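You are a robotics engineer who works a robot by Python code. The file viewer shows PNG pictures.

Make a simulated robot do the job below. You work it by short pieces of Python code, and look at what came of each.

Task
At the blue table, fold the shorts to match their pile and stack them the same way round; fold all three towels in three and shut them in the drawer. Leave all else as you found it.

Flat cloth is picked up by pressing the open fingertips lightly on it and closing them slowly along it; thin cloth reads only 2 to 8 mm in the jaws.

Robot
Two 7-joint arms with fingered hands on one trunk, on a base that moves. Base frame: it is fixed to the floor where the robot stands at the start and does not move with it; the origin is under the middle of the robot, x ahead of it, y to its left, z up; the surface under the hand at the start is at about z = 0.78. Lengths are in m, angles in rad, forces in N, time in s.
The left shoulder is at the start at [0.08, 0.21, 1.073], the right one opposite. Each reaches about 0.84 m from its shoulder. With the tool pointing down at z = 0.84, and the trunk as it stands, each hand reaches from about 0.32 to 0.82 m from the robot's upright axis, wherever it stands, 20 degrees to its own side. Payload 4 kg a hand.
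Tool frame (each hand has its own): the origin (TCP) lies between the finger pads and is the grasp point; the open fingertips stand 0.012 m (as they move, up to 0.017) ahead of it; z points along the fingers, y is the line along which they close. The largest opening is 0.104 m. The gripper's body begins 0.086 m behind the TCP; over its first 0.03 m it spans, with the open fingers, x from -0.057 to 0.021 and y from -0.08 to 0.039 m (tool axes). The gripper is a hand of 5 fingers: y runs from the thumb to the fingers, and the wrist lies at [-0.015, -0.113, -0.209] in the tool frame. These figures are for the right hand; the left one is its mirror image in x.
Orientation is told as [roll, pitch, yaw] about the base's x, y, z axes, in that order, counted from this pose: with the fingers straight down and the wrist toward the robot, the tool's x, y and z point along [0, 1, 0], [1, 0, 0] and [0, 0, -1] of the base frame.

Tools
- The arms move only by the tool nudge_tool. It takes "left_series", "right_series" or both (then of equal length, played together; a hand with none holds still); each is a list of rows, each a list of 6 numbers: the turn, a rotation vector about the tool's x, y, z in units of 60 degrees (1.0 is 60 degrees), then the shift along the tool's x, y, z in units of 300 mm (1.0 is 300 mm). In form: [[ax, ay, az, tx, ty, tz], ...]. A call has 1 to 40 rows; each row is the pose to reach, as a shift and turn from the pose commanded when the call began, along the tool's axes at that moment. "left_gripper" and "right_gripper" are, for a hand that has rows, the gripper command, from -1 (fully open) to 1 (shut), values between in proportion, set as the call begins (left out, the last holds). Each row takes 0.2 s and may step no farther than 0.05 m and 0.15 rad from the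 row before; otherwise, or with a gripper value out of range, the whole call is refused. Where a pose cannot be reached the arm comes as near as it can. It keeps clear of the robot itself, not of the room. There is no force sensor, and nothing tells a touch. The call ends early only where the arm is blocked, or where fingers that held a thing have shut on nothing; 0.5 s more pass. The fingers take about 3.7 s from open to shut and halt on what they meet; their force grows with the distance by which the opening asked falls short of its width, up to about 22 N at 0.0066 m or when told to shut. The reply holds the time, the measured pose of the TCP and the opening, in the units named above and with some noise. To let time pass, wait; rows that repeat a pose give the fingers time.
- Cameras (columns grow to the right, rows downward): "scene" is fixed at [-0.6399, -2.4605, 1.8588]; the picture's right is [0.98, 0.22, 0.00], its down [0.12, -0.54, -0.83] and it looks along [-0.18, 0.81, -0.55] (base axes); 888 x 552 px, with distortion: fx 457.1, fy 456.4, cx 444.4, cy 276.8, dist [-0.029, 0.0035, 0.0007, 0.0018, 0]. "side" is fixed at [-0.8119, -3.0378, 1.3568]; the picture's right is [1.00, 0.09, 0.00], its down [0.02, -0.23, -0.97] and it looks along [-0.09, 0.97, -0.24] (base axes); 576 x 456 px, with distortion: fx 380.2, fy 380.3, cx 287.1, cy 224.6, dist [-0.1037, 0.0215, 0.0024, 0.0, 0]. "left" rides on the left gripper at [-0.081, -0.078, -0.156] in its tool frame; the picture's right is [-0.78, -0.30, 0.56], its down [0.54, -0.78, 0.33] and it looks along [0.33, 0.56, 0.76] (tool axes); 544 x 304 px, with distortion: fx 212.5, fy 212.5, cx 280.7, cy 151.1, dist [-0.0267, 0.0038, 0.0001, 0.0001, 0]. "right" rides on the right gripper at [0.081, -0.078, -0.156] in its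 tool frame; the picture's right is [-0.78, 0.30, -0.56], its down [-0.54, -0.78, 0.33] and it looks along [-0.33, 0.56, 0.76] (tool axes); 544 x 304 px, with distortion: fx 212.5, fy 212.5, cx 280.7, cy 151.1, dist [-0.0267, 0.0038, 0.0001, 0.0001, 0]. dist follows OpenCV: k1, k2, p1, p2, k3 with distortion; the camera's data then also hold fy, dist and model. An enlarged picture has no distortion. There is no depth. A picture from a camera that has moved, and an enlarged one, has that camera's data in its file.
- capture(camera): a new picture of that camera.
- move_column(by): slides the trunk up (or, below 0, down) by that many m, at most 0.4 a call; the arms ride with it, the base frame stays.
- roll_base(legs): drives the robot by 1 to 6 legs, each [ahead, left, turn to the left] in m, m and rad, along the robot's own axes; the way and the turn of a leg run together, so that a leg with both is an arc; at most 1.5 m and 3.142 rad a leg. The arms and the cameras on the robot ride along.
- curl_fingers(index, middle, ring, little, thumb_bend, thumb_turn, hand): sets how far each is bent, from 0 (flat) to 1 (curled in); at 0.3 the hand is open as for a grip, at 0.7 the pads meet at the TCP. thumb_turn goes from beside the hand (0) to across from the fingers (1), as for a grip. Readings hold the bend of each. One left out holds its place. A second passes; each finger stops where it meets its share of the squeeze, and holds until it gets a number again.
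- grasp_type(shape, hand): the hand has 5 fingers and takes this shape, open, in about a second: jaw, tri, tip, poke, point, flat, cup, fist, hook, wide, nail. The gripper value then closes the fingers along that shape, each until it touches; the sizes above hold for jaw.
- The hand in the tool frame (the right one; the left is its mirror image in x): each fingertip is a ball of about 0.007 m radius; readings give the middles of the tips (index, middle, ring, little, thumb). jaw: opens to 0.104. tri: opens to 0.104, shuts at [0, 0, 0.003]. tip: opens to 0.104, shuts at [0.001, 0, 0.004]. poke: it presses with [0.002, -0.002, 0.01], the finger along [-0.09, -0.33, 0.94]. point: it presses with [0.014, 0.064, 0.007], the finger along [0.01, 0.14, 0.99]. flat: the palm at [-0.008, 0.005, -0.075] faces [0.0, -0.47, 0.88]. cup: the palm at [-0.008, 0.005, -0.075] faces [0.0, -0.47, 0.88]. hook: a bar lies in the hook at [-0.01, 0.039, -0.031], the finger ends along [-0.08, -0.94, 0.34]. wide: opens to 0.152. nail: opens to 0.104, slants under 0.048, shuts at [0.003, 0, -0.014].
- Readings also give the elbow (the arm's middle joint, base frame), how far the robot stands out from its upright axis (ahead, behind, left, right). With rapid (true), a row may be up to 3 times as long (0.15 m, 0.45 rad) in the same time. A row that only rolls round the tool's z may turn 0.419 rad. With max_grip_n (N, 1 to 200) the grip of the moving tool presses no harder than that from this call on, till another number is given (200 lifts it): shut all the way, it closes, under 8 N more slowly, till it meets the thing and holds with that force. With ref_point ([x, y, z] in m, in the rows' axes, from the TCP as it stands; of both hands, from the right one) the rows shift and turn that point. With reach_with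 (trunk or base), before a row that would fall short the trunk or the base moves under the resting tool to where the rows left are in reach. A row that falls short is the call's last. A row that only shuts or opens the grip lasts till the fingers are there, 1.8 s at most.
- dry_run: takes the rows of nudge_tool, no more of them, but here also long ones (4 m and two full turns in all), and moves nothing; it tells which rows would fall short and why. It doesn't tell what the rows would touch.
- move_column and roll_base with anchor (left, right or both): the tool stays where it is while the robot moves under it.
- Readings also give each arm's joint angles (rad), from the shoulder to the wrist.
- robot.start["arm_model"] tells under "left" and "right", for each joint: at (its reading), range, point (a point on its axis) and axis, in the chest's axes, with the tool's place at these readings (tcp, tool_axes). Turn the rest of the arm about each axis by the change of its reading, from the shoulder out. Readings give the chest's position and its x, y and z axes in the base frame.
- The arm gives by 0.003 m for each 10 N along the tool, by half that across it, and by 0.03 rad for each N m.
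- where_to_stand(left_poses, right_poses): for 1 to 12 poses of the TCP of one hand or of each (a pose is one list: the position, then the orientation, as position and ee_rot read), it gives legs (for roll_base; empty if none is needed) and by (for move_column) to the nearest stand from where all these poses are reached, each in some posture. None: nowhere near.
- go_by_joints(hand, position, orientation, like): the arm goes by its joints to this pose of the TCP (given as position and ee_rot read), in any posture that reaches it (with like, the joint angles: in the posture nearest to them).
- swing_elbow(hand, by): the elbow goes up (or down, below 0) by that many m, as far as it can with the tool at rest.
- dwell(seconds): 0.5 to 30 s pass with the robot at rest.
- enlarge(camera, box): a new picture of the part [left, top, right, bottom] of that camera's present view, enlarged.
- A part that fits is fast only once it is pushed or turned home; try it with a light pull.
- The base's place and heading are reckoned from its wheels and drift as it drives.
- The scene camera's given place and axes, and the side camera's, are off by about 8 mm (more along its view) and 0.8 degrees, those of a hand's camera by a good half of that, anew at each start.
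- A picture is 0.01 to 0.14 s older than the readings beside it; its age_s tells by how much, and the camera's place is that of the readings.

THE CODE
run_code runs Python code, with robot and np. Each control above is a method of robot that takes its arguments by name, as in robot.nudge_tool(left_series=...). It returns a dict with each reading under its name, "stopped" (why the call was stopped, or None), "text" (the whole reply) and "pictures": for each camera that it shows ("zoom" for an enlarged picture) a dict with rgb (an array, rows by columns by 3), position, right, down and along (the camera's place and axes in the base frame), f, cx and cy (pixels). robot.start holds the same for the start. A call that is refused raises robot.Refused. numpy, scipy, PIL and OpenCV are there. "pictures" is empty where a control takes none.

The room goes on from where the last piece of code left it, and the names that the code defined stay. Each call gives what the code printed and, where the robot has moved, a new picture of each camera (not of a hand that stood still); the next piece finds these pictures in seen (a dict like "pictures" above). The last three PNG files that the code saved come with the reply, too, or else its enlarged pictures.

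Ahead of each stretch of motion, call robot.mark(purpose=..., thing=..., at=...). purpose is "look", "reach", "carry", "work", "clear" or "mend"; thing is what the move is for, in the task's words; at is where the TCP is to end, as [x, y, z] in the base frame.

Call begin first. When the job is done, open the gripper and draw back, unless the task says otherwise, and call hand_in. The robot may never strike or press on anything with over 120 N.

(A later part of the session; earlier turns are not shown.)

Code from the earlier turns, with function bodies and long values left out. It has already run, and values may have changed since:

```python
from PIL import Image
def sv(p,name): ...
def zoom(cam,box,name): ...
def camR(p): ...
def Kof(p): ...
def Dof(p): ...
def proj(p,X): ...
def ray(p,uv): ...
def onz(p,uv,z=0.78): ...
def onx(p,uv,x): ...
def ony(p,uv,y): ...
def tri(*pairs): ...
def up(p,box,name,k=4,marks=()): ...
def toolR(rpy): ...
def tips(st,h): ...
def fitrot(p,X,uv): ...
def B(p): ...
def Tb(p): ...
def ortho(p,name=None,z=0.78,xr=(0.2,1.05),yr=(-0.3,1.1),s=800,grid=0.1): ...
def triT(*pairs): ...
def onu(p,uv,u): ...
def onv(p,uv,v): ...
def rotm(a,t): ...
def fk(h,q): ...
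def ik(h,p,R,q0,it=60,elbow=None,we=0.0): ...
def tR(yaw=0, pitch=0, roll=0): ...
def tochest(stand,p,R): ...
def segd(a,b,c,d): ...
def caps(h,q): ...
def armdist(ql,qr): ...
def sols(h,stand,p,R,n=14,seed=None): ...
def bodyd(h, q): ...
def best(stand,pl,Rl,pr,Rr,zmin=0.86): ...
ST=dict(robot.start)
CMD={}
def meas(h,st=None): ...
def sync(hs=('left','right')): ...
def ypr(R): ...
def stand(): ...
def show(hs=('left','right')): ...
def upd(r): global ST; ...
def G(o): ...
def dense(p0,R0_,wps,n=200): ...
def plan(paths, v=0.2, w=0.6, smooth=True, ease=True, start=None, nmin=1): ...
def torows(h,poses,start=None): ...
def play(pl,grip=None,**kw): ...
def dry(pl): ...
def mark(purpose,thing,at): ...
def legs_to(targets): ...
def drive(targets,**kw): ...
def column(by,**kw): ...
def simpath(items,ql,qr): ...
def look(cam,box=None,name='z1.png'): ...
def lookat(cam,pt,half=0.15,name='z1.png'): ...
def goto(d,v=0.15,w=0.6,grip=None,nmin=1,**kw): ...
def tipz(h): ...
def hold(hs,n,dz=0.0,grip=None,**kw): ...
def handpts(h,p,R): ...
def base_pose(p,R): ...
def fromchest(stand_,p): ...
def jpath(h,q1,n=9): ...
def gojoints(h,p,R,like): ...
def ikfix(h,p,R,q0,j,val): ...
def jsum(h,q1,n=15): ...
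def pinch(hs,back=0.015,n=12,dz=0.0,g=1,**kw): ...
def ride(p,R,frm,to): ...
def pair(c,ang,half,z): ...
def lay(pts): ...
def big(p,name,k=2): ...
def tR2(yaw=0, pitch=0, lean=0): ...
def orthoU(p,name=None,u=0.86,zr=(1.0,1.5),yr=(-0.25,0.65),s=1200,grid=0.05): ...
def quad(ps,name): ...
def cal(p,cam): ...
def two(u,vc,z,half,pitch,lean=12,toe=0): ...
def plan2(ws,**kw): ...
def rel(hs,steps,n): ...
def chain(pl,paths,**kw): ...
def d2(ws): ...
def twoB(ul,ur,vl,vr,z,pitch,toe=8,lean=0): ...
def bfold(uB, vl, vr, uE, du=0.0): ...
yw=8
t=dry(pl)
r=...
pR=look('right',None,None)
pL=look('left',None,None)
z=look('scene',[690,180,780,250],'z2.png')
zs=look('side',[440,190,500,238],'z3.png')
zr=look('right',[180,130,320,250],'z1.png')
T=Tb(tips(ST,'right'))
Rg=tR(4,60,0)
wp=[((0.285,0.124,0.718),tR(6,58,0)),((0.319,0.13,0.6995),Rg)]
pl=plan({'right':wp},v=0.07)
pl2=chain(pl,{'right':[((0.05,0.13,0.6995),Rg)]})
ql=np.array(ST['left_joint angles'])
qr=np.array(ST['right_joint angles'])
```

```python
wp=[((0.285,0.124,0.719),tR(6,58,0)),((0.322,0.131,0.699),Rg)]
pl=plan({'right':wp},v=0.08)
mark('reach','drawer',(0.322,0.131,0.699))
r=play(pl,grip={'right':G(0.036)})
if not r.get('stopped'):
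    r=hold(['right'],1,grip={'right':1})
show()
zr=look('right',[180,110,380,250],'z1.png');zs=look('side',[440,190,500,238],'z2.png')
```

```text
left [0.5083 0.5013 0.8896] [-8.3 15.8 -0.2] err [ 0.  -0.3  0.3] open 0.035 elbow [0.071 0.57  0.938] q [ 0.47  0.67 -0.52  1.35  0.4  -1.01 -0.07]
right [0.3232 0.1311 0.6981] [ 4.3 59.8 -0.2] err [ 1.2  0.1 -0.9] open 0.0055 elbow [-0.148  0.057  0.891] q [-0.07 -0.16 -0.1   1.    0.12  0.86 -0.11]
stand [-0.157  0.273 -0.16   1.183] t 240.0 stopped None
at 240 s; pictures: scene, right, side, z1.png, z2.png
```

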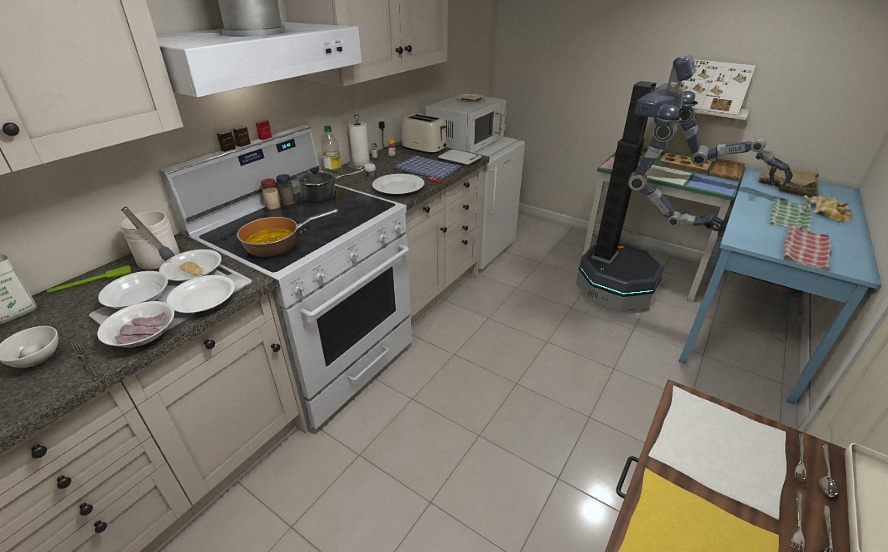

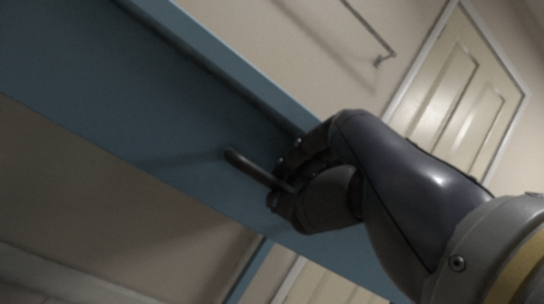

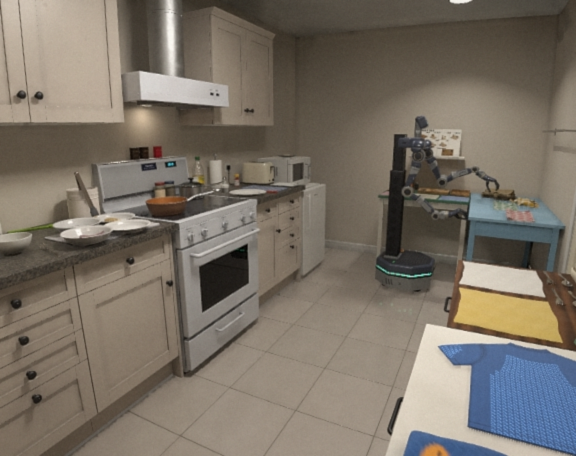

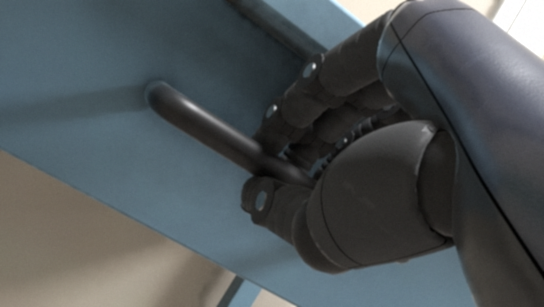

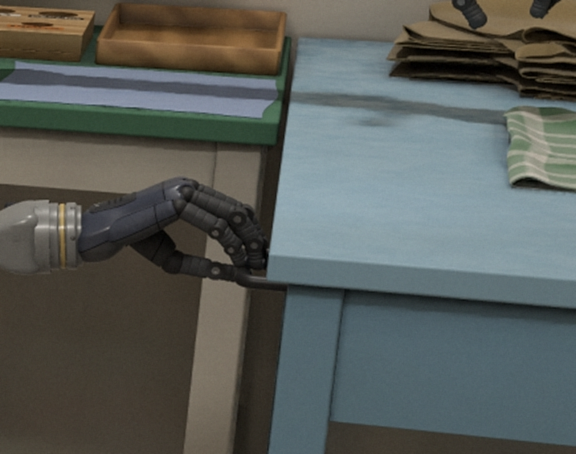

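```python
mark('work','drawer',(0.082,0.131,0.699))
pl=plan({'right':[((0.082,0.131,0.699),Rg)]},v=0.1)
r=play(pl);show()
z=look('scene',[660,170,780,270],'z1.png');zs=look('side',[415,185,505,256],'z2.png')
```

```text
left [0.5082 0.5001 0.8897] [-8.4 15.8 -0.2] err [-0.1 -1.4  0.4] open 0.035 elbow [0.071 0.57  0.938] q [ 0.47  0.67 -0.52  1.35  0.4  -1.01 -0.07]
right [0.083  0.1269 0.698 ] [ 3.8 59.7 -0.2] err [ 1.  -4.1 -1. ] open 0.0051 elbow [-0.289  0.042  0.969] q [-0.09 -0.71 -0.16  1.13  0.13  1.28 -0.16]
stand [-0.157  0.273 -0.16   1.184] t 243.0 stopped None
at 243 s; pictures: scene, right, side, z1.png, z2.png
```

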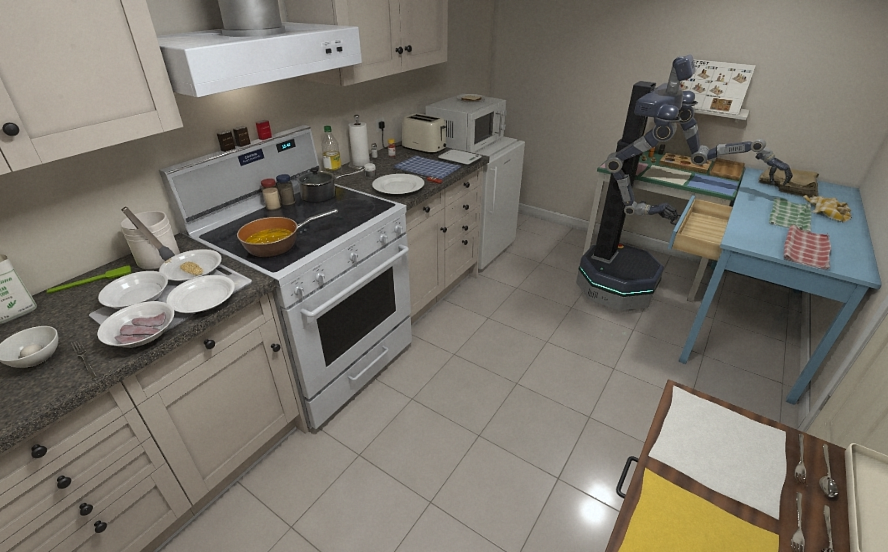

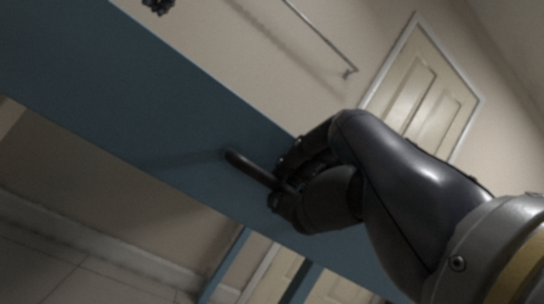

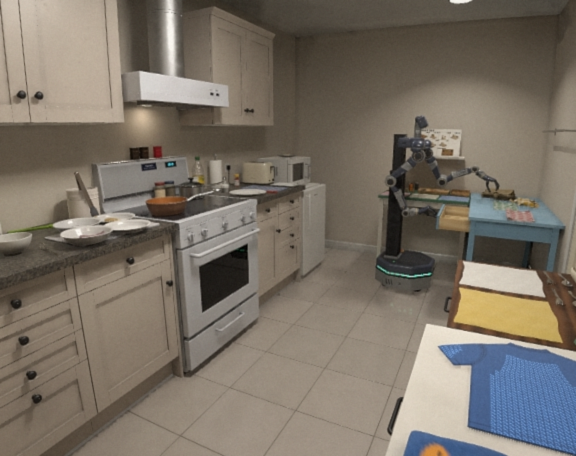

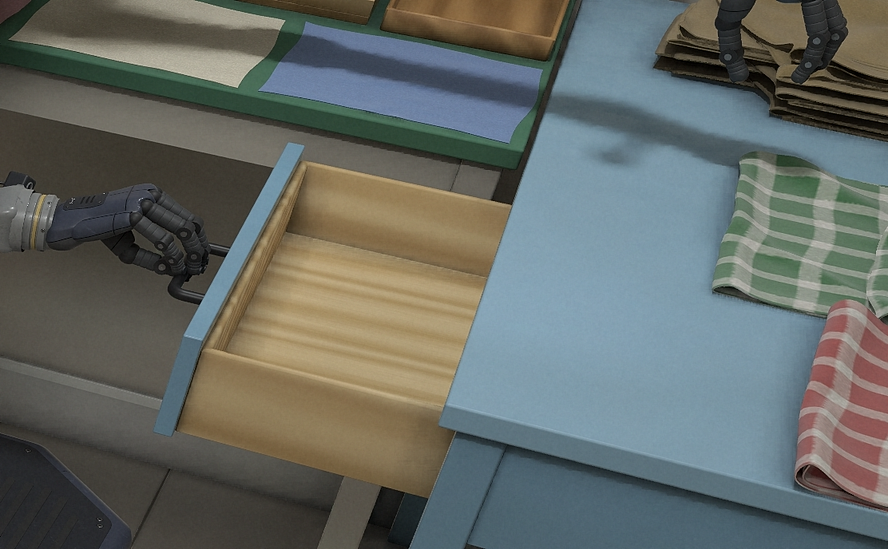

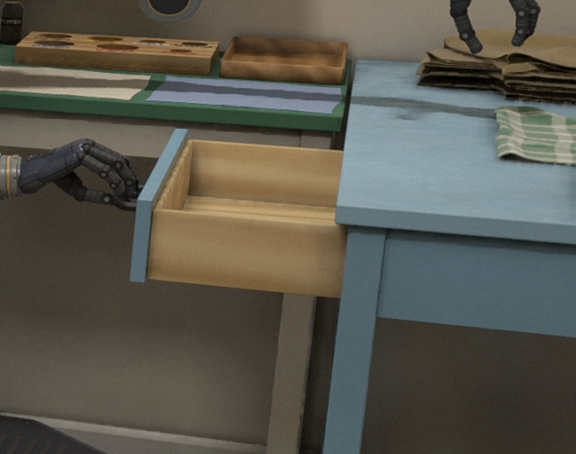

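```python
print('front panel top far',triT((z,(289,143)),(zs,(176,128))),'near',triT((z,(183,337)),(zs,(137,199))))
print('inner far corner top',triT((z,(307,166)),(zs,(193,142))))
print('inner far corner floor',triT((z,(286,232)),(zs,(188,196))))
print('near side top outer',triT((z,(203,348)),(zs,(155,209))),'bottom',triT((z,(175,431)),(zs,(148,278))))
for zz in [0.74,0.745]:
    print(zz,[Tb(onz(z,p,zz)).round(3) for p in [(307,166),(508,208),(221,352),(440,404),(203,348)]])
for zz in [0.655,0.66,0.665]:
    print(zz,[Tb(onz(z,p,zz)).round(3) for p in [(286,232),(486,277)]])
```

```text
front panel top far (array([0.116, 0.414, 0.743]), array([0.0004, 0.0004])) near (array([ 0.117, -0.138,  0.745]), array([0.0006, 0.0006]))
inner far corner top (array([0.142, 0.401, 0.726]), array([0.0006, 0.0006]))
inner far corner floor (array([0.142, 0.403, 0.646]), array([0.0005, 0.0005]))
near side top outer (array([ 0.136, -0.12 ,  0.731]), array([0.0018, 0.0018])) bottom (array([ 0.136, -0.13 ,  0.644]), array([0.0023, 0.0023]))
0.74 [array([0.143, 0.366, 0.74 ]), array([0.337, 0.368, 0.74 ]), array([ 0.152, -0.139,  0.74 ]), array([ 0.338, -0.133,  0.74 ]), array([ 0.136, -0.14 ,  0.74 ])]
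0.745 [array([0.144, 0.353, 0.745]), array([0.337, 0.355, 0.745]), array([ 0.152, -0.149,  0.745]), array([ 0.337, -0.144,  0.745]), array([ 0.137, -0.15 ,  0.745])]
0.655 [array([0.143, 0.381, 0.655]), array([0.342, 0.381, 0.655])]
0.66 [array([0.144, 0.369, 0.66 ]), array([0.341, 0.369, 0.66 ])]
0.665 [array([0.144, 0.357, 0.665]), array([0.341, 0.357, 0.665])]
at 243 s; pictures: none, as the robot has not moved
```

```python
pl=plan({'right':[((0.066,0.1265,0.6985),Rg),((-0.008,0.125,0.6985),Rg)]},v=0.055)
t=dry(pl);print(len(pl['right']),t[:60])
if t.startswith('every'):
    mark('work','drawer',(-0.008,0.125,0.6985))
    r=play(pl,max_grip_n=9);show()
z=look('scene',[645,170,765,270],'z1.png');zs=look('side',[405,185,495,256],'z2.png')
```

```text
10 every row is in reach
right fingertips at the last pose, as 
left [0.5081 0.5009 0.8895] [-8.3 15.8 -0.2] err [-0.2 -0.7  0.2] open 0.035 elbow [0.071 0.57  0.938] q [ 0.47  0.67 -0.52  1.34  0.4  -1.01 -0.07]
right [-0.0068  0.1245  0.6986] [ 3.9 59.9  0.1] err [ 1.2 -0.5  0.1] open 0.0063 elbow [-0.312  0.042  0.994] q [-0.08 -0.82 -0.18  1.    0.11  1.52 -0.15]
stand [-0.157  0.273 -0.16   1.184] t 245.5 stopped None
at 245 s; pictures: scene, right, side, z1.png, z2.png
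```

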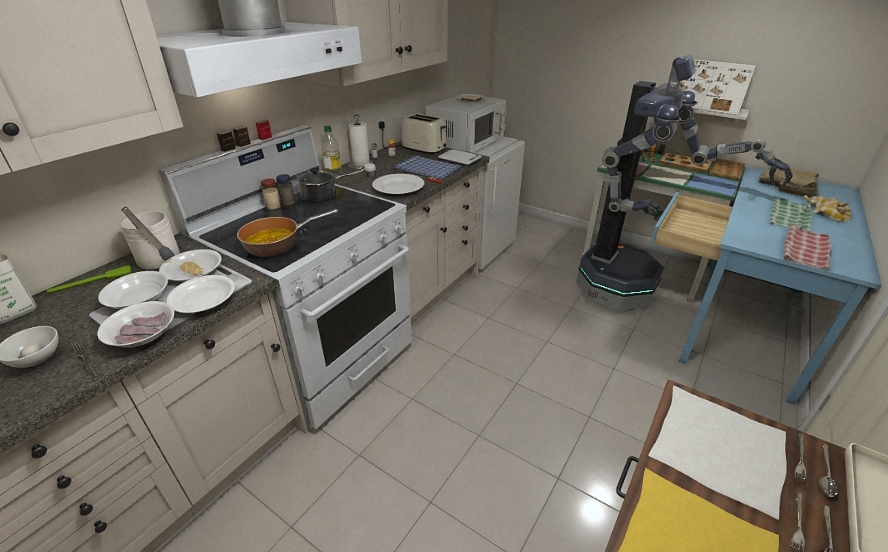

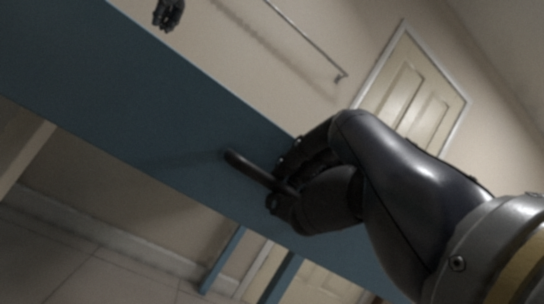

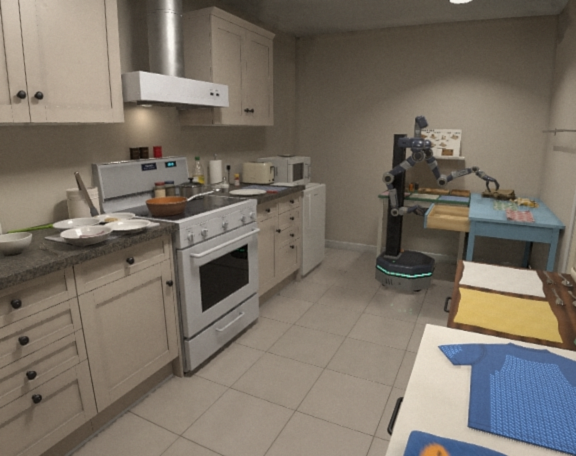

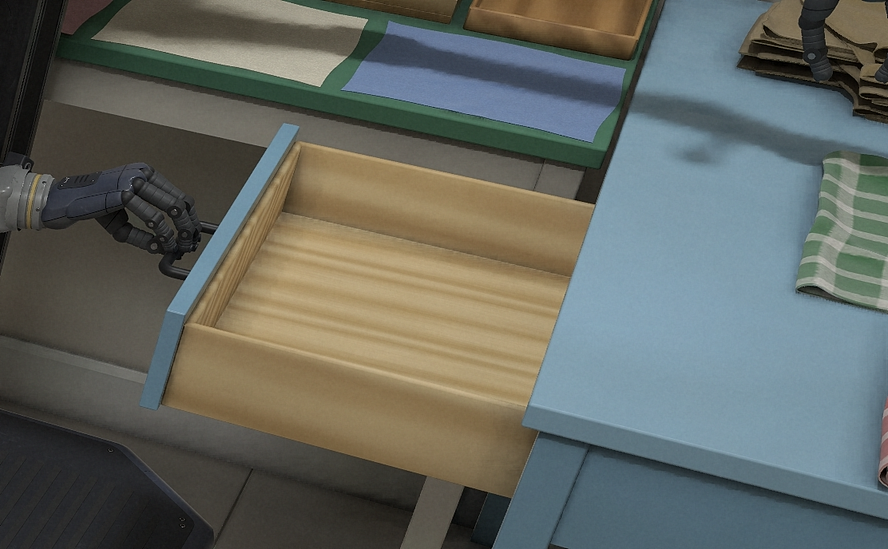

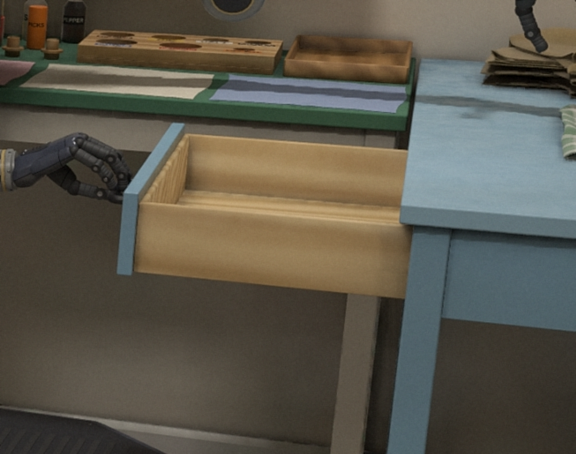

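```python
pL=look('left',None,None)
ortho(pL,'z1.png',z=0.787,xr=(0.45,0.8),yr=(0.1,0.62),s=2000,grid=0.05)
vl,vr=0.507,0.198
pre=twoB(0.535,0.535,vl,vr,0.85,8)
pl=rel(['right'],(-0.004,0,0.002),3)
wp=[((-0.04,0.122,0.722),tR(6,58,0)),((-0.045,0.118,0.78),tR(8,50,0)),((0.03,0.115,0.83),tR(8,40,0)),((0.2,0.125,0.86),tR(8,28,0)),((0.4,0.17,0.868),tR(8,15,0)),pre[1]]
pl=chain(pl,{'right':wp},v=0.22)
n=len(pl['right'])
pll=plan({'left':[pre[0]]},nmin=6)['left']
pl['left']=[CMD['left']]*(n-len(pll))+pll
print(n,dry(pl)[:300])
ql=np.array(ST['left_joint angles']);qr=np.array(ST['right_joint angles'])
items=[(stand(),*pl['left'][i],*pl['right'][i]) for i in range(2,n)]
for w in [twoB(0.54,0.54,vl,vr,0.793,3),twoB(0.565,0.565,vl,vr,0.793,3),twoB(0.58,0.58,vl,vr,0.9,15),twoB(0.6,0.6,vl,vr,0.98,25)]:
    items.append((stand(),np.array(w[0][0]),w[0][1],np.array(w[1][0]),w[1][1]))
simpath(items,ql,qr)
```

```text
20 right hand would fall short: row 14, 15, 16, 17, 18, 19, 20 (row 14: joint 1, 5 at its end (1 is at the shoulder); short by 0.021 m and 0.035 rad; another posture of the arm reaches the last pose; with reach_with the robot looks for a place from which the rows are in reach)
left fingertips at the la
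[0.51 0.5  0.89] [-0.01  0.12  0.7 ] err 0.000 0.000 arm 0.300 body 0.264 elz 0.94 1.00 [ 0.5  0.7 -0.5  1.3  0.4 -1.  -0.1] [-0.1 -0.8 -0.2  1.   0.1  1.5 -0.2]
[0.51 0.5  0.89] [-0.03  0.12  0.71] err 0.000 0.000 arm 0.300 body 0.264 elz 0.94 1.01 [ 0.5  0.7 -0.5  1.3  0.4 -1.  -0.1] [-0.1 -0.9 -0.2  1.1  0.1  1.5 -0.2]
[0.51 0.5  0.89] [-0.04  0.12  0.75] err 0.000 0.000 arm 0.300 body 0.264 elz 0.94 1.05 [ 0.5  0.7 -0.5  1.3  0.4 -1.  -0.1] [-0.4 -1.1 -0.3  1.3  0.4  1.4 -0.4]
[0.51 0.5  0.89] [-0.04  0.12  0.79] err 0.000 0.000 arm 0.300 body 0.264 elz 0.94 1.05 [ 0.5  0.7 -0.5  1.3  0.4 -1.  -0.1] [-0.9 -1.1 -0.6  1.6  0.9  1.5 -0.8]
[0.51 0.5  0.89] [-0.    0.12  0.82] err 0.000 0.000 arm 0.300 body 0.264 elz 0.94 1.05 [ 0.5  0.7 -0.5  1.3  0.4 -1.  -0.1] [-1.1 -1.1 -0.5  1.9  1.2  1.5 -1. ]
[0.51 0.5  0.89] [0.04 0.12 0.83] err 0.000 0.000 arm 0.300 body 0.264 elz 0.94 1.07 [ 0.5  0.7 -0.5  1.3  0.4 -1.  -0.1] [-1.2 -1.1 -0.4  2.1  1.3  1.4 -1.1]
[0.51 0.5  0.89] [0.08 0.12 0.84] err 0.000 0.000 arm 0.294 body 0.264 elz 0.94 1.07 [ 0.5  0.7 -0.5  1.3  0.4 -1.  -0.1] [-1.2 -1.1 -0.2  2.2  1.5  1.2 -1.2]
[0.51 0.5  0.89] [0.13 0.12 0.85] err 0.000 0.000 arm 0.280 body 0.264 elz 0.94 1.06 [ 0.5  0.7 -0.5  1.3  0.4 -1.  -0.1] [-1.3 -1.1 -0.   2.3  1.8  1.  -1.3]
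[0.51 0.5  0.89] [0.17 0.12 0.86] err 0.000 0.000 arm 0.271 body 0.264 elz 0.94 1.04 [ 0.5  0.7 -0.5  1.3  0.4 -1.  -0.1] [-1.3 -1.   0.2  2.3  2.1  0.9 -1.6]
[0.51 0.5  0.89] [0.22 0.13 0.86] err 0.000 0.000 arm 0.269 body 0.264 elz 0.94 1.01 [ 0.5  0.7 -0.5  1.3  0.4 -1.  -0.1] [-1.4 -0.9  0.5  2.3  2.5  0.9 -1.8]
[0.51 0.5  0.89] [0.26 0.13 0.86] err 0.000 0.000 arm 0.270 body 0.264 elz 0.94 0.98 [ 0.5  0.7 -0.5  1.3  0.4 -1.  -0.1] [-1.6 -0.8  0.8  2.2  2.8  1.  -2. ]
[0.51 0.5  0.89] [0.3  0.14 0.87] err 0.000 0.026 arm 0.256 body 0.264 elz 0.94 0.93 [ 0.5  0.7 -0.5  1.3  0.4 -1.  -0.1] [-1.6 -0.5  0.9  2.1  2.8  1.  -2.2]
[0.51 0.5  0.89] [0.34 0.16 0.87] err 0.000 0.040 arm 0.207 body 0.265 elz 0.94 0.88 [ 0.5  0.7 -0.5  1.3  0.4 -1.  -0.1] [-1.8 -0.1  1.3  2.   2.8  1.  -2.7]
[0.52 0.5  0.88] [0.39 0.17 0.87] err 0.000 0.066 arm 0.210 body 0.267 elz 0.94 0.88 [ 0.4  0.7 -0.5  1.3  0.4 -1.  -0.1] [-1.8 -0.1  1.3  1.9  2.8  0.9 -2.7]
[0.52 0.5  0.87] [0.43 0.18 0.87] err 0.000 0.099 arm 0.209 body 0.270 elz 0.95 0.88 [ 0.4  0.7 -0.5  1.2  0.4 -1.  -0.1] [-1.8 -0.   1.5  1.8  2.8  0.8 -2.7]
[0.53 0.51 0.86] [0.47 0.19 0.86] err 0.000 0.135 arm 0.215 body 0.272 elz 0.96 0.88 [ 0.4  0.8 -0.5  1.1  0.4 -1.  -0.1] [-1.8 -0.   1.5  1.8  2.8  0.7 -2.7]
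[0.53 0.51 0.85] [0.51 0.19 0.85] err 0.000 0.174 arm 0.223 body 0.274 elz 0.96 0.88 [ 0.4  0.8 -0.5  1.1  0.4 -1.  -0.1] [-1.8 -0.   1.5  1.7  2.8  0.6 -2.7]
[0.54 0.51 0.85] [0.54 0.2  0.85] err 0.000 0.193 arm 0.227 body 0.274 elz 0.96 0.88 [ 0.4  0.8 -0.5  1.   0.4 -1.  -0.1] [-1.8 -0.   1.5  1.7  2.8  0.6 -2.7]
[0.54 0.51 0.79] [0.54 0.2  0.79] err 0.000 0.202 arm 0.233 body 0.274 elz 0.97 0.88 [ 0.3  0.8 -0.5  0.8  0.5 -0.9 -0.1] [-1.8 -0.   1.5  1.6  2.8  0.6 -2.7]
[0.56 0.51 0.79] [0.56 0.2  0.79] err 0.000 0.223 arm 0.247 body 0.278 elz 0.99 0.88 [ 0.3  0.9 -0.5  0.6  0.5 -0.8 -0.2] [-1.8 -0.   1.5  1.6  2.8  0.6 -2.7]
[0.58 0.51 0.9 ] [0.58 0.2  0.9 ] err 0.000 0.222 arm 0.252 body 0.282 elz 0.99 0.88 [ 0.4  0.9 -0.5  1.   0.5 -0.9 -0.1] [-1.7 -0.   1.5  1.7  2.8  0.5 -2.7]
[0.6  0.51 0.98] [0.6  0.2  0.98] err 0.000 0.239 arm 0.271 body 0.287 elz 1.00 0.88 [ 0.4  1.  -0.5  1.1  0.5 -0.9 -0.1] [-1.7 -0.   1.5  1.7  2.8  0.3 -2.7]
at 245 s; pictures: scene, side, z1.png
```

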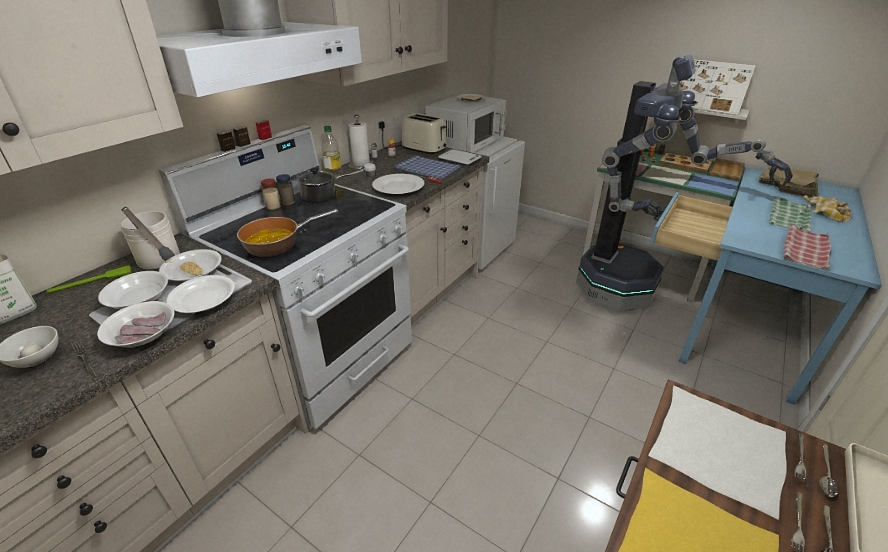

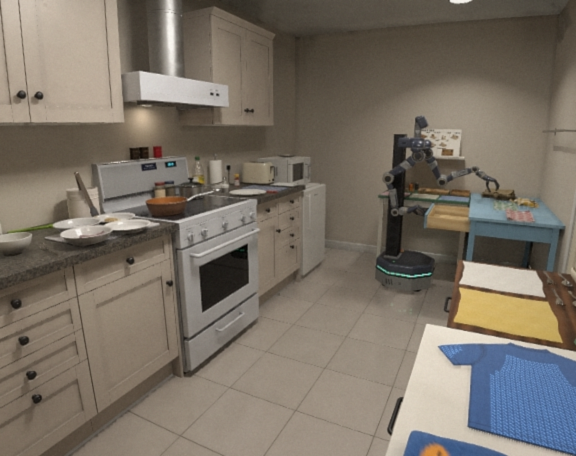

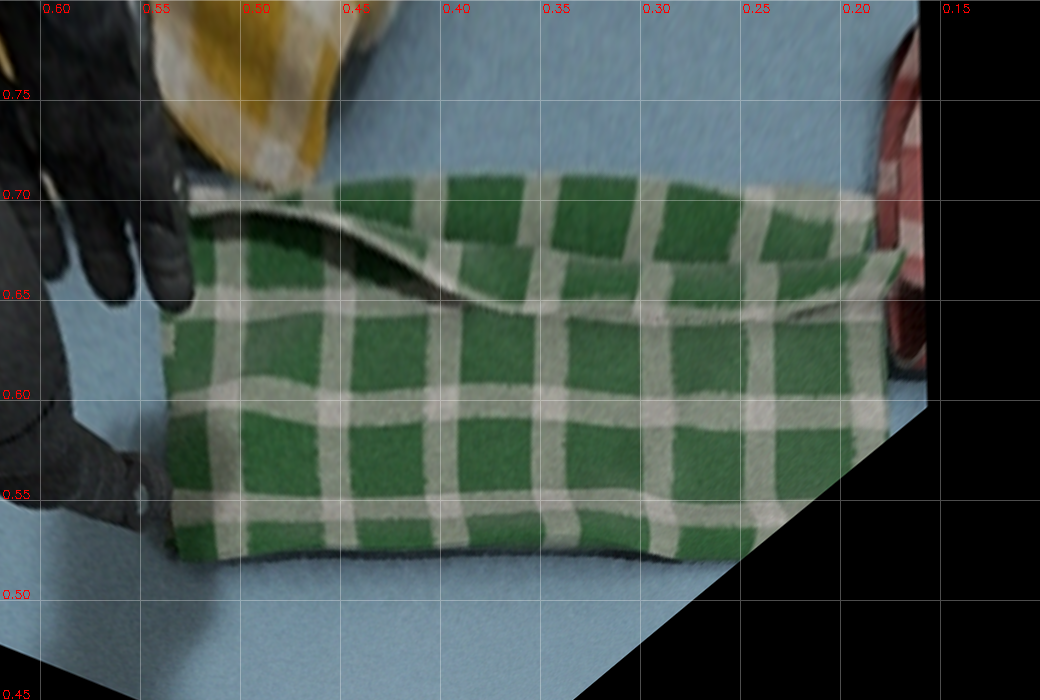

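```python
def lowpts(h,p,R):
    s=1 if h=='right' else -1
    pts=np.array([[0,-0.03,0.004],[0,-0.055,-0.03],[0,-0.068,-0.07],[-0.015,-0.06,-0.11],[-0.015,-0.113,-0.209],[0.081,-0.078,-0.156],[0.0,0.03,0.004]])*[s,1,1]
    rad=np.array([0.007,0.01,0.012,0.02,0.055,0.03,0.007])
    return np.array(p)+pts@R.T,rad
def panel_clear(h,p,R,u0=0.03,u1=0.06,zt=0.755):
    X,rad=lowpts(h,p,R)
    du=np.maximum(np.maximum(u0-X[:,0],X[:,0]-u1),0);dz=np.maximum(X[:,2]-zt,0)
    return (np.hypot(du,dz)-rad).min()
pl=rel(['right'],(-0.004,0,0.002),3)
wp=[((-0.036,0.122,0.722),tR(5,63,0)),((-0.026,0.12,0.775),tR(6,73,0)),((0.02,0.118,0.80),tR(7,72,0)),((0.11,0.115,0.815),tR(8,58,0)),((0.2,0.115,0.825),tR(9,41,0)),((0.3,0.13,0.85),tR(9,25,0)),((0.42,0.17,0.862),tR(8,14,0)),pre[1]]
pl=chain(pl,{'right':wp},v=0.22)
n=len(pl['right'])
pl['left']=[CMD['left']]*(n-len(pll))+pll
print(n,dry(pl)[:300])
print([round(panel_clear('right',*w),3) for w in pl['right']])
items=[(stand(),*pl['left'][i],*pl['right'][i]) for i in range(2,n)]
for w in [twoB(0.54,0.54,vl,vr,0.793,3),twoB(0.565,0.565,vl,vr,0.793,3),twoB(0.58,0.58,vl,vr,0.9,15),twoB(0.6,0.6,vl,vr,0.98,25)]:
    items.append((stand(),np.array(w[0][0]),w[0][1],np.array(w[1][0]),w[1][1]))
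simpath(items,ql,qr)
```

```text
20 every row is in reach
left fingertips at the last pose, as now bent (base frame): [[0.702, 0.258, 0.85], [0.711, 0.273, 0.85], [0.719, 0.287, 0.855], [0.726, 0.301, 0.867], [0.661, 0.288, 0.844]]
right fingertips at the last pose, as now bent (base frame): [[0.582, -0.008, 0.848], [0.577, -0.025, 0.
[np.float64(0.014), np.float64(0.015), np.float64(0.017), np.float64(0.038), np.float64(0.046), np.float64(0.047), np.float64(0.013), np.float64(0.012), np.float64(0.019), np.float64(0.04), np.float64(0.063), np.float64(0.098), np.float64(0.145), np.float64(0.191), np.float64(0.225), np.float64(0.263), np.float64(0.3), np.float64(0.335), np.float64(0.37), np.float64(0.388)]
[0.51 0.5  0.89] [-0.01  0.12  0.7 ] err 0.000 0.000 arm 0.300 body 0.264 elz 0.94 1.00 [ 0.5  0.7 -0.5  1.3  0.4 -1.  -0.1] [-0.1 -0.8 -0.2  1.   0.1  1.5 -0.2]
[0.51 0.5  0.89] [-0.03  0.12  0.71] err 0.000 0.000 arm 0.300 body 0.264 elz 0.94 1.00 [ 0.5  0.7 -0.5  1.3  0.4 -1.  -0.1] [-0.1 -0.9 -0.2  1.   0.1  1.6 -0.1]
[0.51 0.5  0.89] [-0.03  0.12  0.75] err 0.000 0.000 arm 0.300 body 0.264 elz 0.94 1.01 [ 0.5  0.7 -0.5  1.3  0.4 -1.  -0.1] [-0.1 -0.9 -0.2  1.1  0.1  1.7 -0.1]
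[0.51 0.5  0.89] [-0.02  0.12  0.78] err 0.000 0.000 arm 0.300 body 0.264 elz 0.94 1.02 [ 0.5  0.7 -0.5  1.3  0.4 -1.  -0.1] [-0.1 -0.9 -0.2  1.2  0.1  1.7 -0.1]
[0.51 0.5  0.89] [0.02 0.12 0.8 ] err 0.000 0.000 arm 0.300 body 0.264 elz 0.94 1.03 [ 0.5  0.7 -0.5  1.3  0.4 -1.  -0.1] [-0.2 -1.  -0.1  1.4  0.1  1.5 -0.1]
[0.51 0.5  0.89] [0.07 0.12 0.81] err 0.000 0.000 arm 0.300 body 0.264 elz 0.94 1.04 [ 0.5  0.7 -0.5  1.3  0.4 -1.  -0.1] [-0.2 -1.  -0.1  1.6  0.1  1.2 -0.1]
[0.51 0.5  0.89] [0.11 0.12 0.82] err 0.000 0.000 arm 0.300 body 0.264 elz 0.94 1.03 [ 0.5  0.7 -0.5  1.3  0.4 -1.  -0.1] [-0.2 -1.  -0.   1.7  0.1  0.9 -0.1]
[0.51 0.5  0.89] [0.15 0.12 0.82] err 0.000 0.000 arm 0.300 body 0.264 elz 0.94 1.03 [ 0.5  0.7 -0.5  1.3  0.4 -1.  -0.1] [-0.2 -0.9 -0.   1.9  0.2  0.6 -0.1]
[0.51 0.5  0.89] [0.18 0.12 0.82] err 0.000 0.000 arm 0.300 body 0.264 elz 0.94 1.00 [ 0.5  0.7 -0.5  1.3  0.4 -1.  -0.1] [-0.2 -0.9  0.   2.   0.2  0.3 -0.1]
[0.51 0.5  0.89] [0.22 0.12 0.83] err 0.000 0.000 arm 0.298 body 0.264 elz 0.94 0.97 [ 0.5  0.7 -0.5  1.3  0.4 -1.  -0.1] [-0.2 -0.7  0.1  2.1  0.2 -0.1 -0.1]
[0.51 0.5  0.89] [0.26 0.12 0.84] err 0.000 0.000 arm 0.291 body 0.264 elz 0.94 0.93 [ 0.5  0.7 -0.5  1.3  0.4 -1.  -0.1] [-0.1 -0.5  0.   2.1  0.1 -0.4 -0.1]
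[0.51 0.5  0.89] [0.31 0.13 0.85] err 0.000 0.000 arm 0.278 body 0.264 elz 0.94 0.90 [ 0.5  0.7 -0.5  1.3  0.4 -1.  -0.1] [-0.1 -0.2 -0.   2.1  0.1 -0.8 -0.1]
[0.51 0.5  0.89] [0.35 0.14 0.86] err 0.000 0.000 arm 0.237 body 0.265 elz 0.94 0.88 [ 0.5  0.7 -0.5  1.3  0.4 -1.  -0.1] [-0.1  0.  -0.1  1.9 -0.  -0.9  0. ]
[0.52 0.5  0.88] [0.39 0.16 0.86] err 0.000 0.000 arm 0.198 body 0.267 elz 0.94 0.89 [ 0.4  0.7 -0.5  1.3  0.4 -1.  -0.1] [-0.1  0.2 -0.1  1.8 -0.  -1.1  0.1]
[0.52 0.5  0.87] [0.43 0.17 0.86] err 0.000 0.000 arm 0.164 body 0.270 elz 0.95 0.90 [ 0.4  0.7 -0.5  1.2  0.4 -1.  -0.1] [-0.1  0.4 -0.1  1.6 -0.  -1.1  0.1]
[0.53 0.51 0.86] [0.47 0.18 0.86] err 0.000 0.000 arm 0.140 body 0.272 elz 0.96 0.92 [ 0.4  0.8 -0.5  1.1  0.4 -1.  -0.1] [-0.1  0.5 -0.1  1.4 -0.  -1.1  0.1]
[0.53 0.51 0.85] [0.51 0.19 0.85] err 0.000 0.000 arm 0.122 body 0.274 elz 0.96 0.94 [ 0.4  0.8 -0.5  1.1  0.4 -1.  -0.1] [-0.1  0.7 -0.1  1.1 -0.  -1.   0.1]
[0.54 0.51 0.85] [0.54 0.2  0.85] err 0.000 0.000 arm 0.116 body 0.274 elz 0.96 0.96 [ 0.4  0.8 -0.5  1.   0.4 -1.  -0.1] [-0.2  0.8 -0.1  1.  -0.  -1.   0.1]
[0.54 0.51 0.79] [0.54 0.2  0.79] err 0.000 0.000 arm 0.113 body 0.274 elz 0.97 0.97 [ 0.3  0.8 -0.5  0.8  0.5 -0.9 -0.1] [-0.2  0.8 -0.1  0.8  0.  -0.9  0.1]
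[0.56 0.51 0.79] [0.56 0.2  0.79] err 0.000 0.000 arm 0.113 body 0.278 elz 0.99 0.99 [ 0.3  0.9 -0.5  0.6  0.5 -0.8 -0.2] [-0.2  1.  -0.1  0.6  0.  -0.8  0.1]
[0.58 0.51 0.9 ] [0.58 0.2  0.9 ] err 0.000 0.000 arm 0.121 body 0.282 elz 0.99 0.98 [ 0.4  0.9 -0.5  1.   0.5 -0.9 -0.1] [-0.1  0.9 -0.1  0.9 -0.  -0.9  0.1]
[0.6  0.51 0.98] [0.6  0.2  0.98] err 0.000 0.000 arm 0.127 body 0.287 elz 1.00 0.99 [ 0.4  1.  -0.5  1.1  0.5 -0.9 -0.1] [-0.1  0.9 -0.1  1.  -0.  -0.9  0.1]
at 245 s; pictures: scene, side
```

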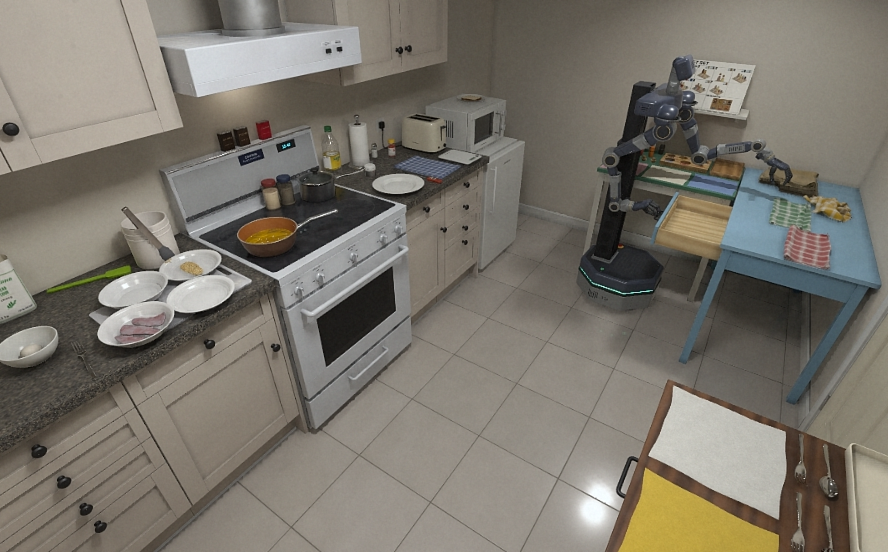

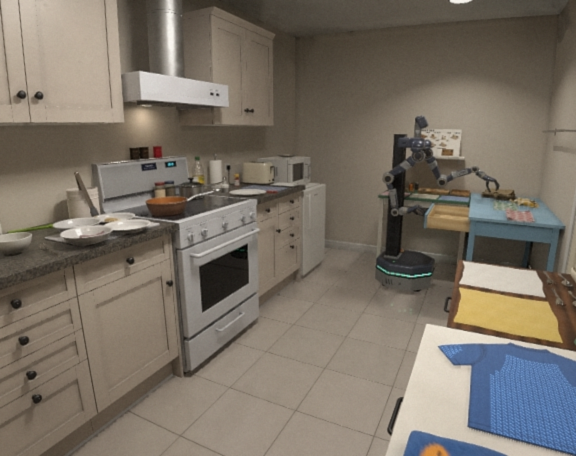

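```python
pl=rel(['right'],(-0.003,0,0.0015),4)
wp=[((-0.036,0.122,0.722),tR(5,63,0)),((-0.027,0.12,0.782),tR(6,75,0)),((0.02,0.118,0.813),tR(7,75,0)),((0.11,0.115,0.83),tR(8,61,0)),((0.2,0.115,0.838),tR(9,43,0)),((0.3,0.13,0.853),tR(9,26,0)),((0.42,0.17,0.862),tR(8,14,0)),pre[1]]
pl=chain(pl,{'right':wp},v=0.22)
n=len(pl['right'])
pl['left']=[CMD['left']]*(n-len(pll))+pll
t=dry(pl);print(n,t[:30]);print(min(round(panel_clear('right',*w),3) for w in pl['right'][6:]))
if t.startswith('every'):
    mark('reach','green towel',(0.535,0.352,0.85))
    r=play(pl,grip={'right':G(0.036)},max_grip_n=200);show()
pL=look('left',None,None);pR=look('right',None,None)
a=ortho(pL,None,z=0.787,xr=(0.45,0.75),yr=(0.1,0.62),s=2000,grid=0.05);b=ortho(pR,None,z=0.787,xr=(0.45,0.75),yr=(0.1,0.62),s=2000,grid=0.05)
Image.fromarray(np.vstack([a,b])).save('z2.png')
z=look('scene',[745,165,850,245],'z1.png')
```

```text
22 every row is in reach
left fin
0.026
left [0.5344 0.5068 0.8505] [-8.1  8.1  0.1] err [-0.6 -0.2  0.5] open 0.035 elbow [0.104 0.57  0.962] q [ 0.39  0.8  -0.52  1.07  0.43 -1.   -0.08]
right [0.5349 0.1982 0.8514] [7.9 7.9 0.2] err [-0.1  0.2  1.4] open 0.0369 elbow [0.115 0.094 0.956] q [-0.16  0.78 -0.09  1.02 -0.02 -1.02  0.12]
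stand [-0.157  0.273 -0.16   1.183] t 251.4 stopped None
at 251 s; pictures: scene, right, left, side, z2.png, z1.png
```

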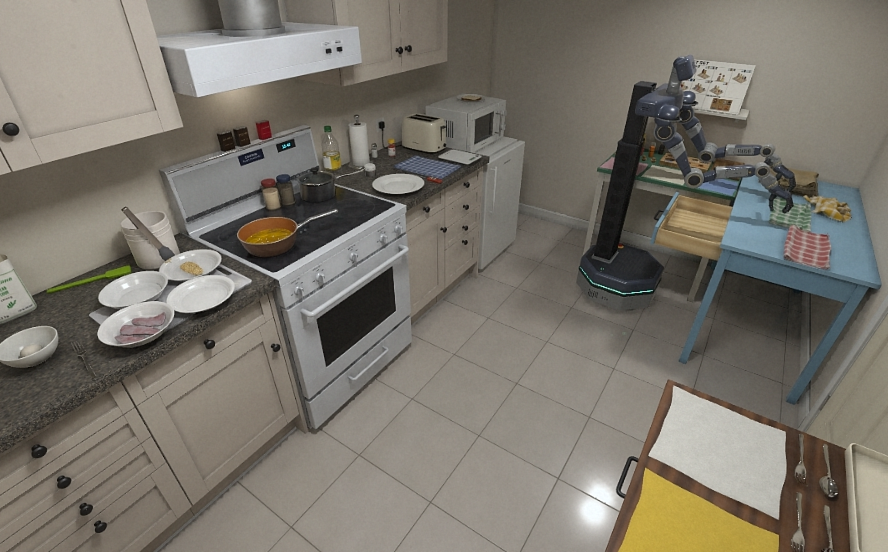

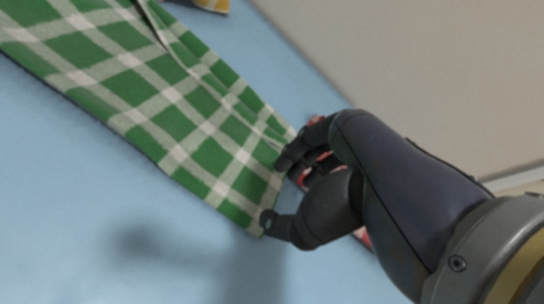

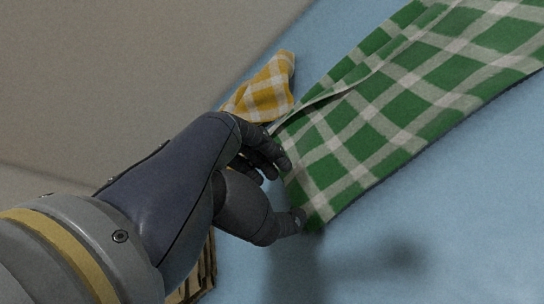

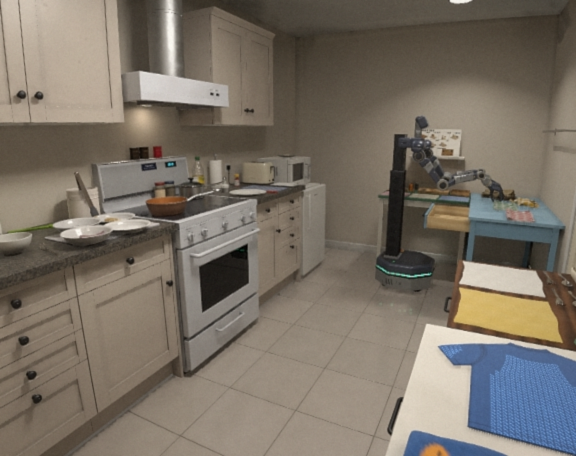

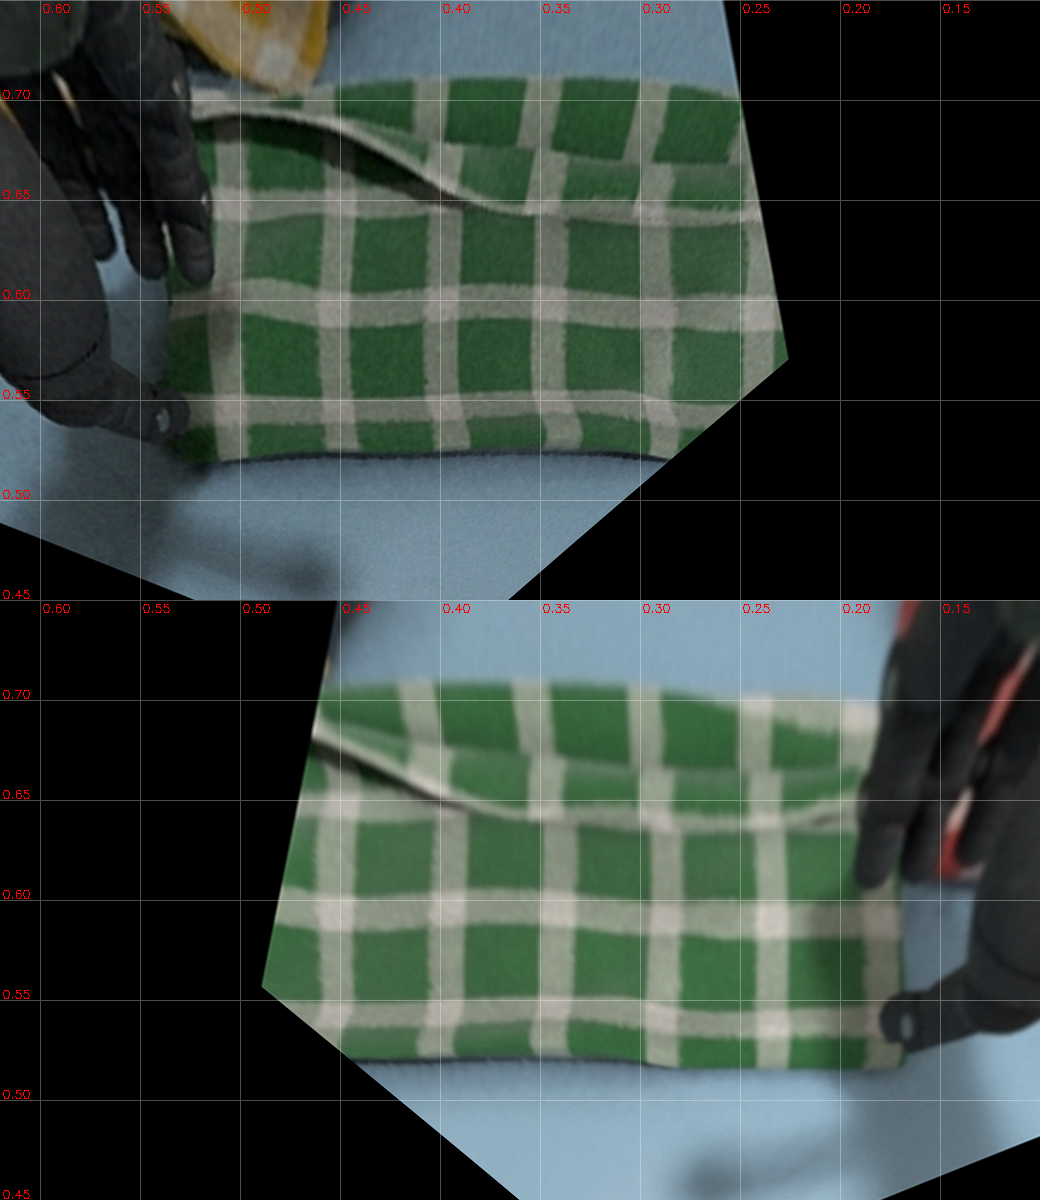

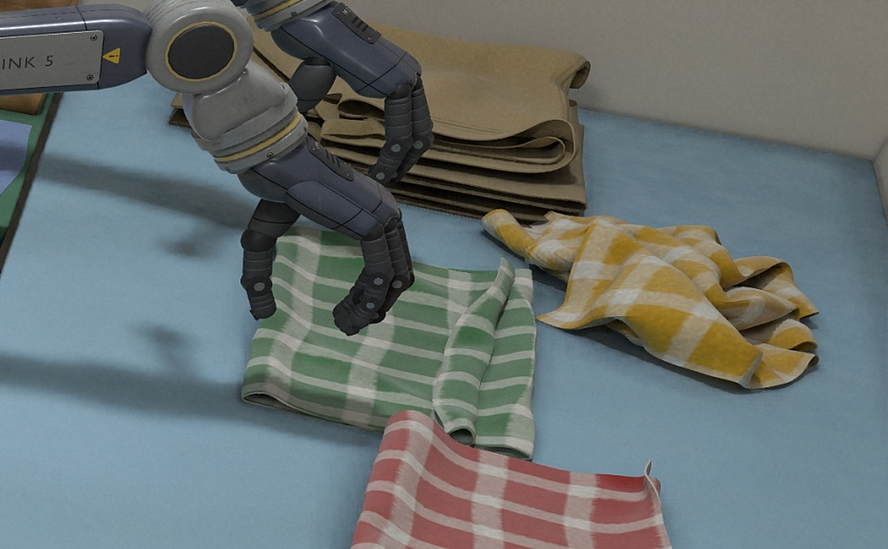

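```python
vl,vr=0.501,0.204
ws=[twoB(0.541,0.539,vl,vr,0.822,4),twoB(0.540,0.538,vl,vr,0.792,3)]
pl=plan2(ws,v=0.06)
t=dry(pl);print(len(pl['left']),t[:30])
if t.startswith('every'):
    mark('reach','green towel',(0.539,0.352,0.792))
    r=play(pl,grip={'left':G(0.056),'right':G(0.056)});show();print(tipz('left'),tipz('right'))
    if not r.get('stopped'):
        r=pinch(['left','right'],back=-0.02,n=12);show()
zl=look('left',[200,100,420,260],None);zr=look('right',[150,100,370,260],None)
quad([zl,zr],'z1.png')
z=look('scene',[755,180,835,240],'z2.png')
```

```text
6 every row is in reach
left fin
left [0.5402 0.5008 0.7937] [-8.1  3.  -0.1] err [ 0.2 -0.2  1.7] open 0.0543 elbow [0.119 0.558 0.97 ] q [ 0.32  0.84 -0.52  0.84  0.44 -0.91 -0.1 ]
right [0.5375 0.2037 0.7939] [ 7.9  3.2 -0.1] err [-0.5 -0.3  1.9] open 0.0538 elbow [0.124 0.098 0.965] q [-0.18  0.82 -0.09  0.79 -0.02 -0.92  0.13]
stand [-0.157  0.273 -0.16   1.183] t 253.0 stopped None
[0.7844 0.7847 0.7885 0.8007 0.7815] [0.7852 0.7855 0.789  0.8013 0.7825]
left [0.5599 0.4969 0.7956] [-8.1  3.2 -0.2] err [ 0.1 -1.4  3.6] open 0.0 elbow [0.137 0.553 0.986] q [ 0.27  0.91 -0.5   0.71  0.47 -0.86 -0.12]
right [0.5579 0.207  0.795 ] [ 7.9  3.3 -0.1] err [0.1 0.2 3. ] open 0.0 elbow [0.142 0.103 0.984] q [-0.19  0.92 -0.09  0.64 -0.02 -0.85  0.13]
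stand [-0.157  0.273 -0.16   1.183] t 255.9 stopped None
tile 544 307
at 256 s; pictures: scene, right, left, side, z1.png, z2.png
```

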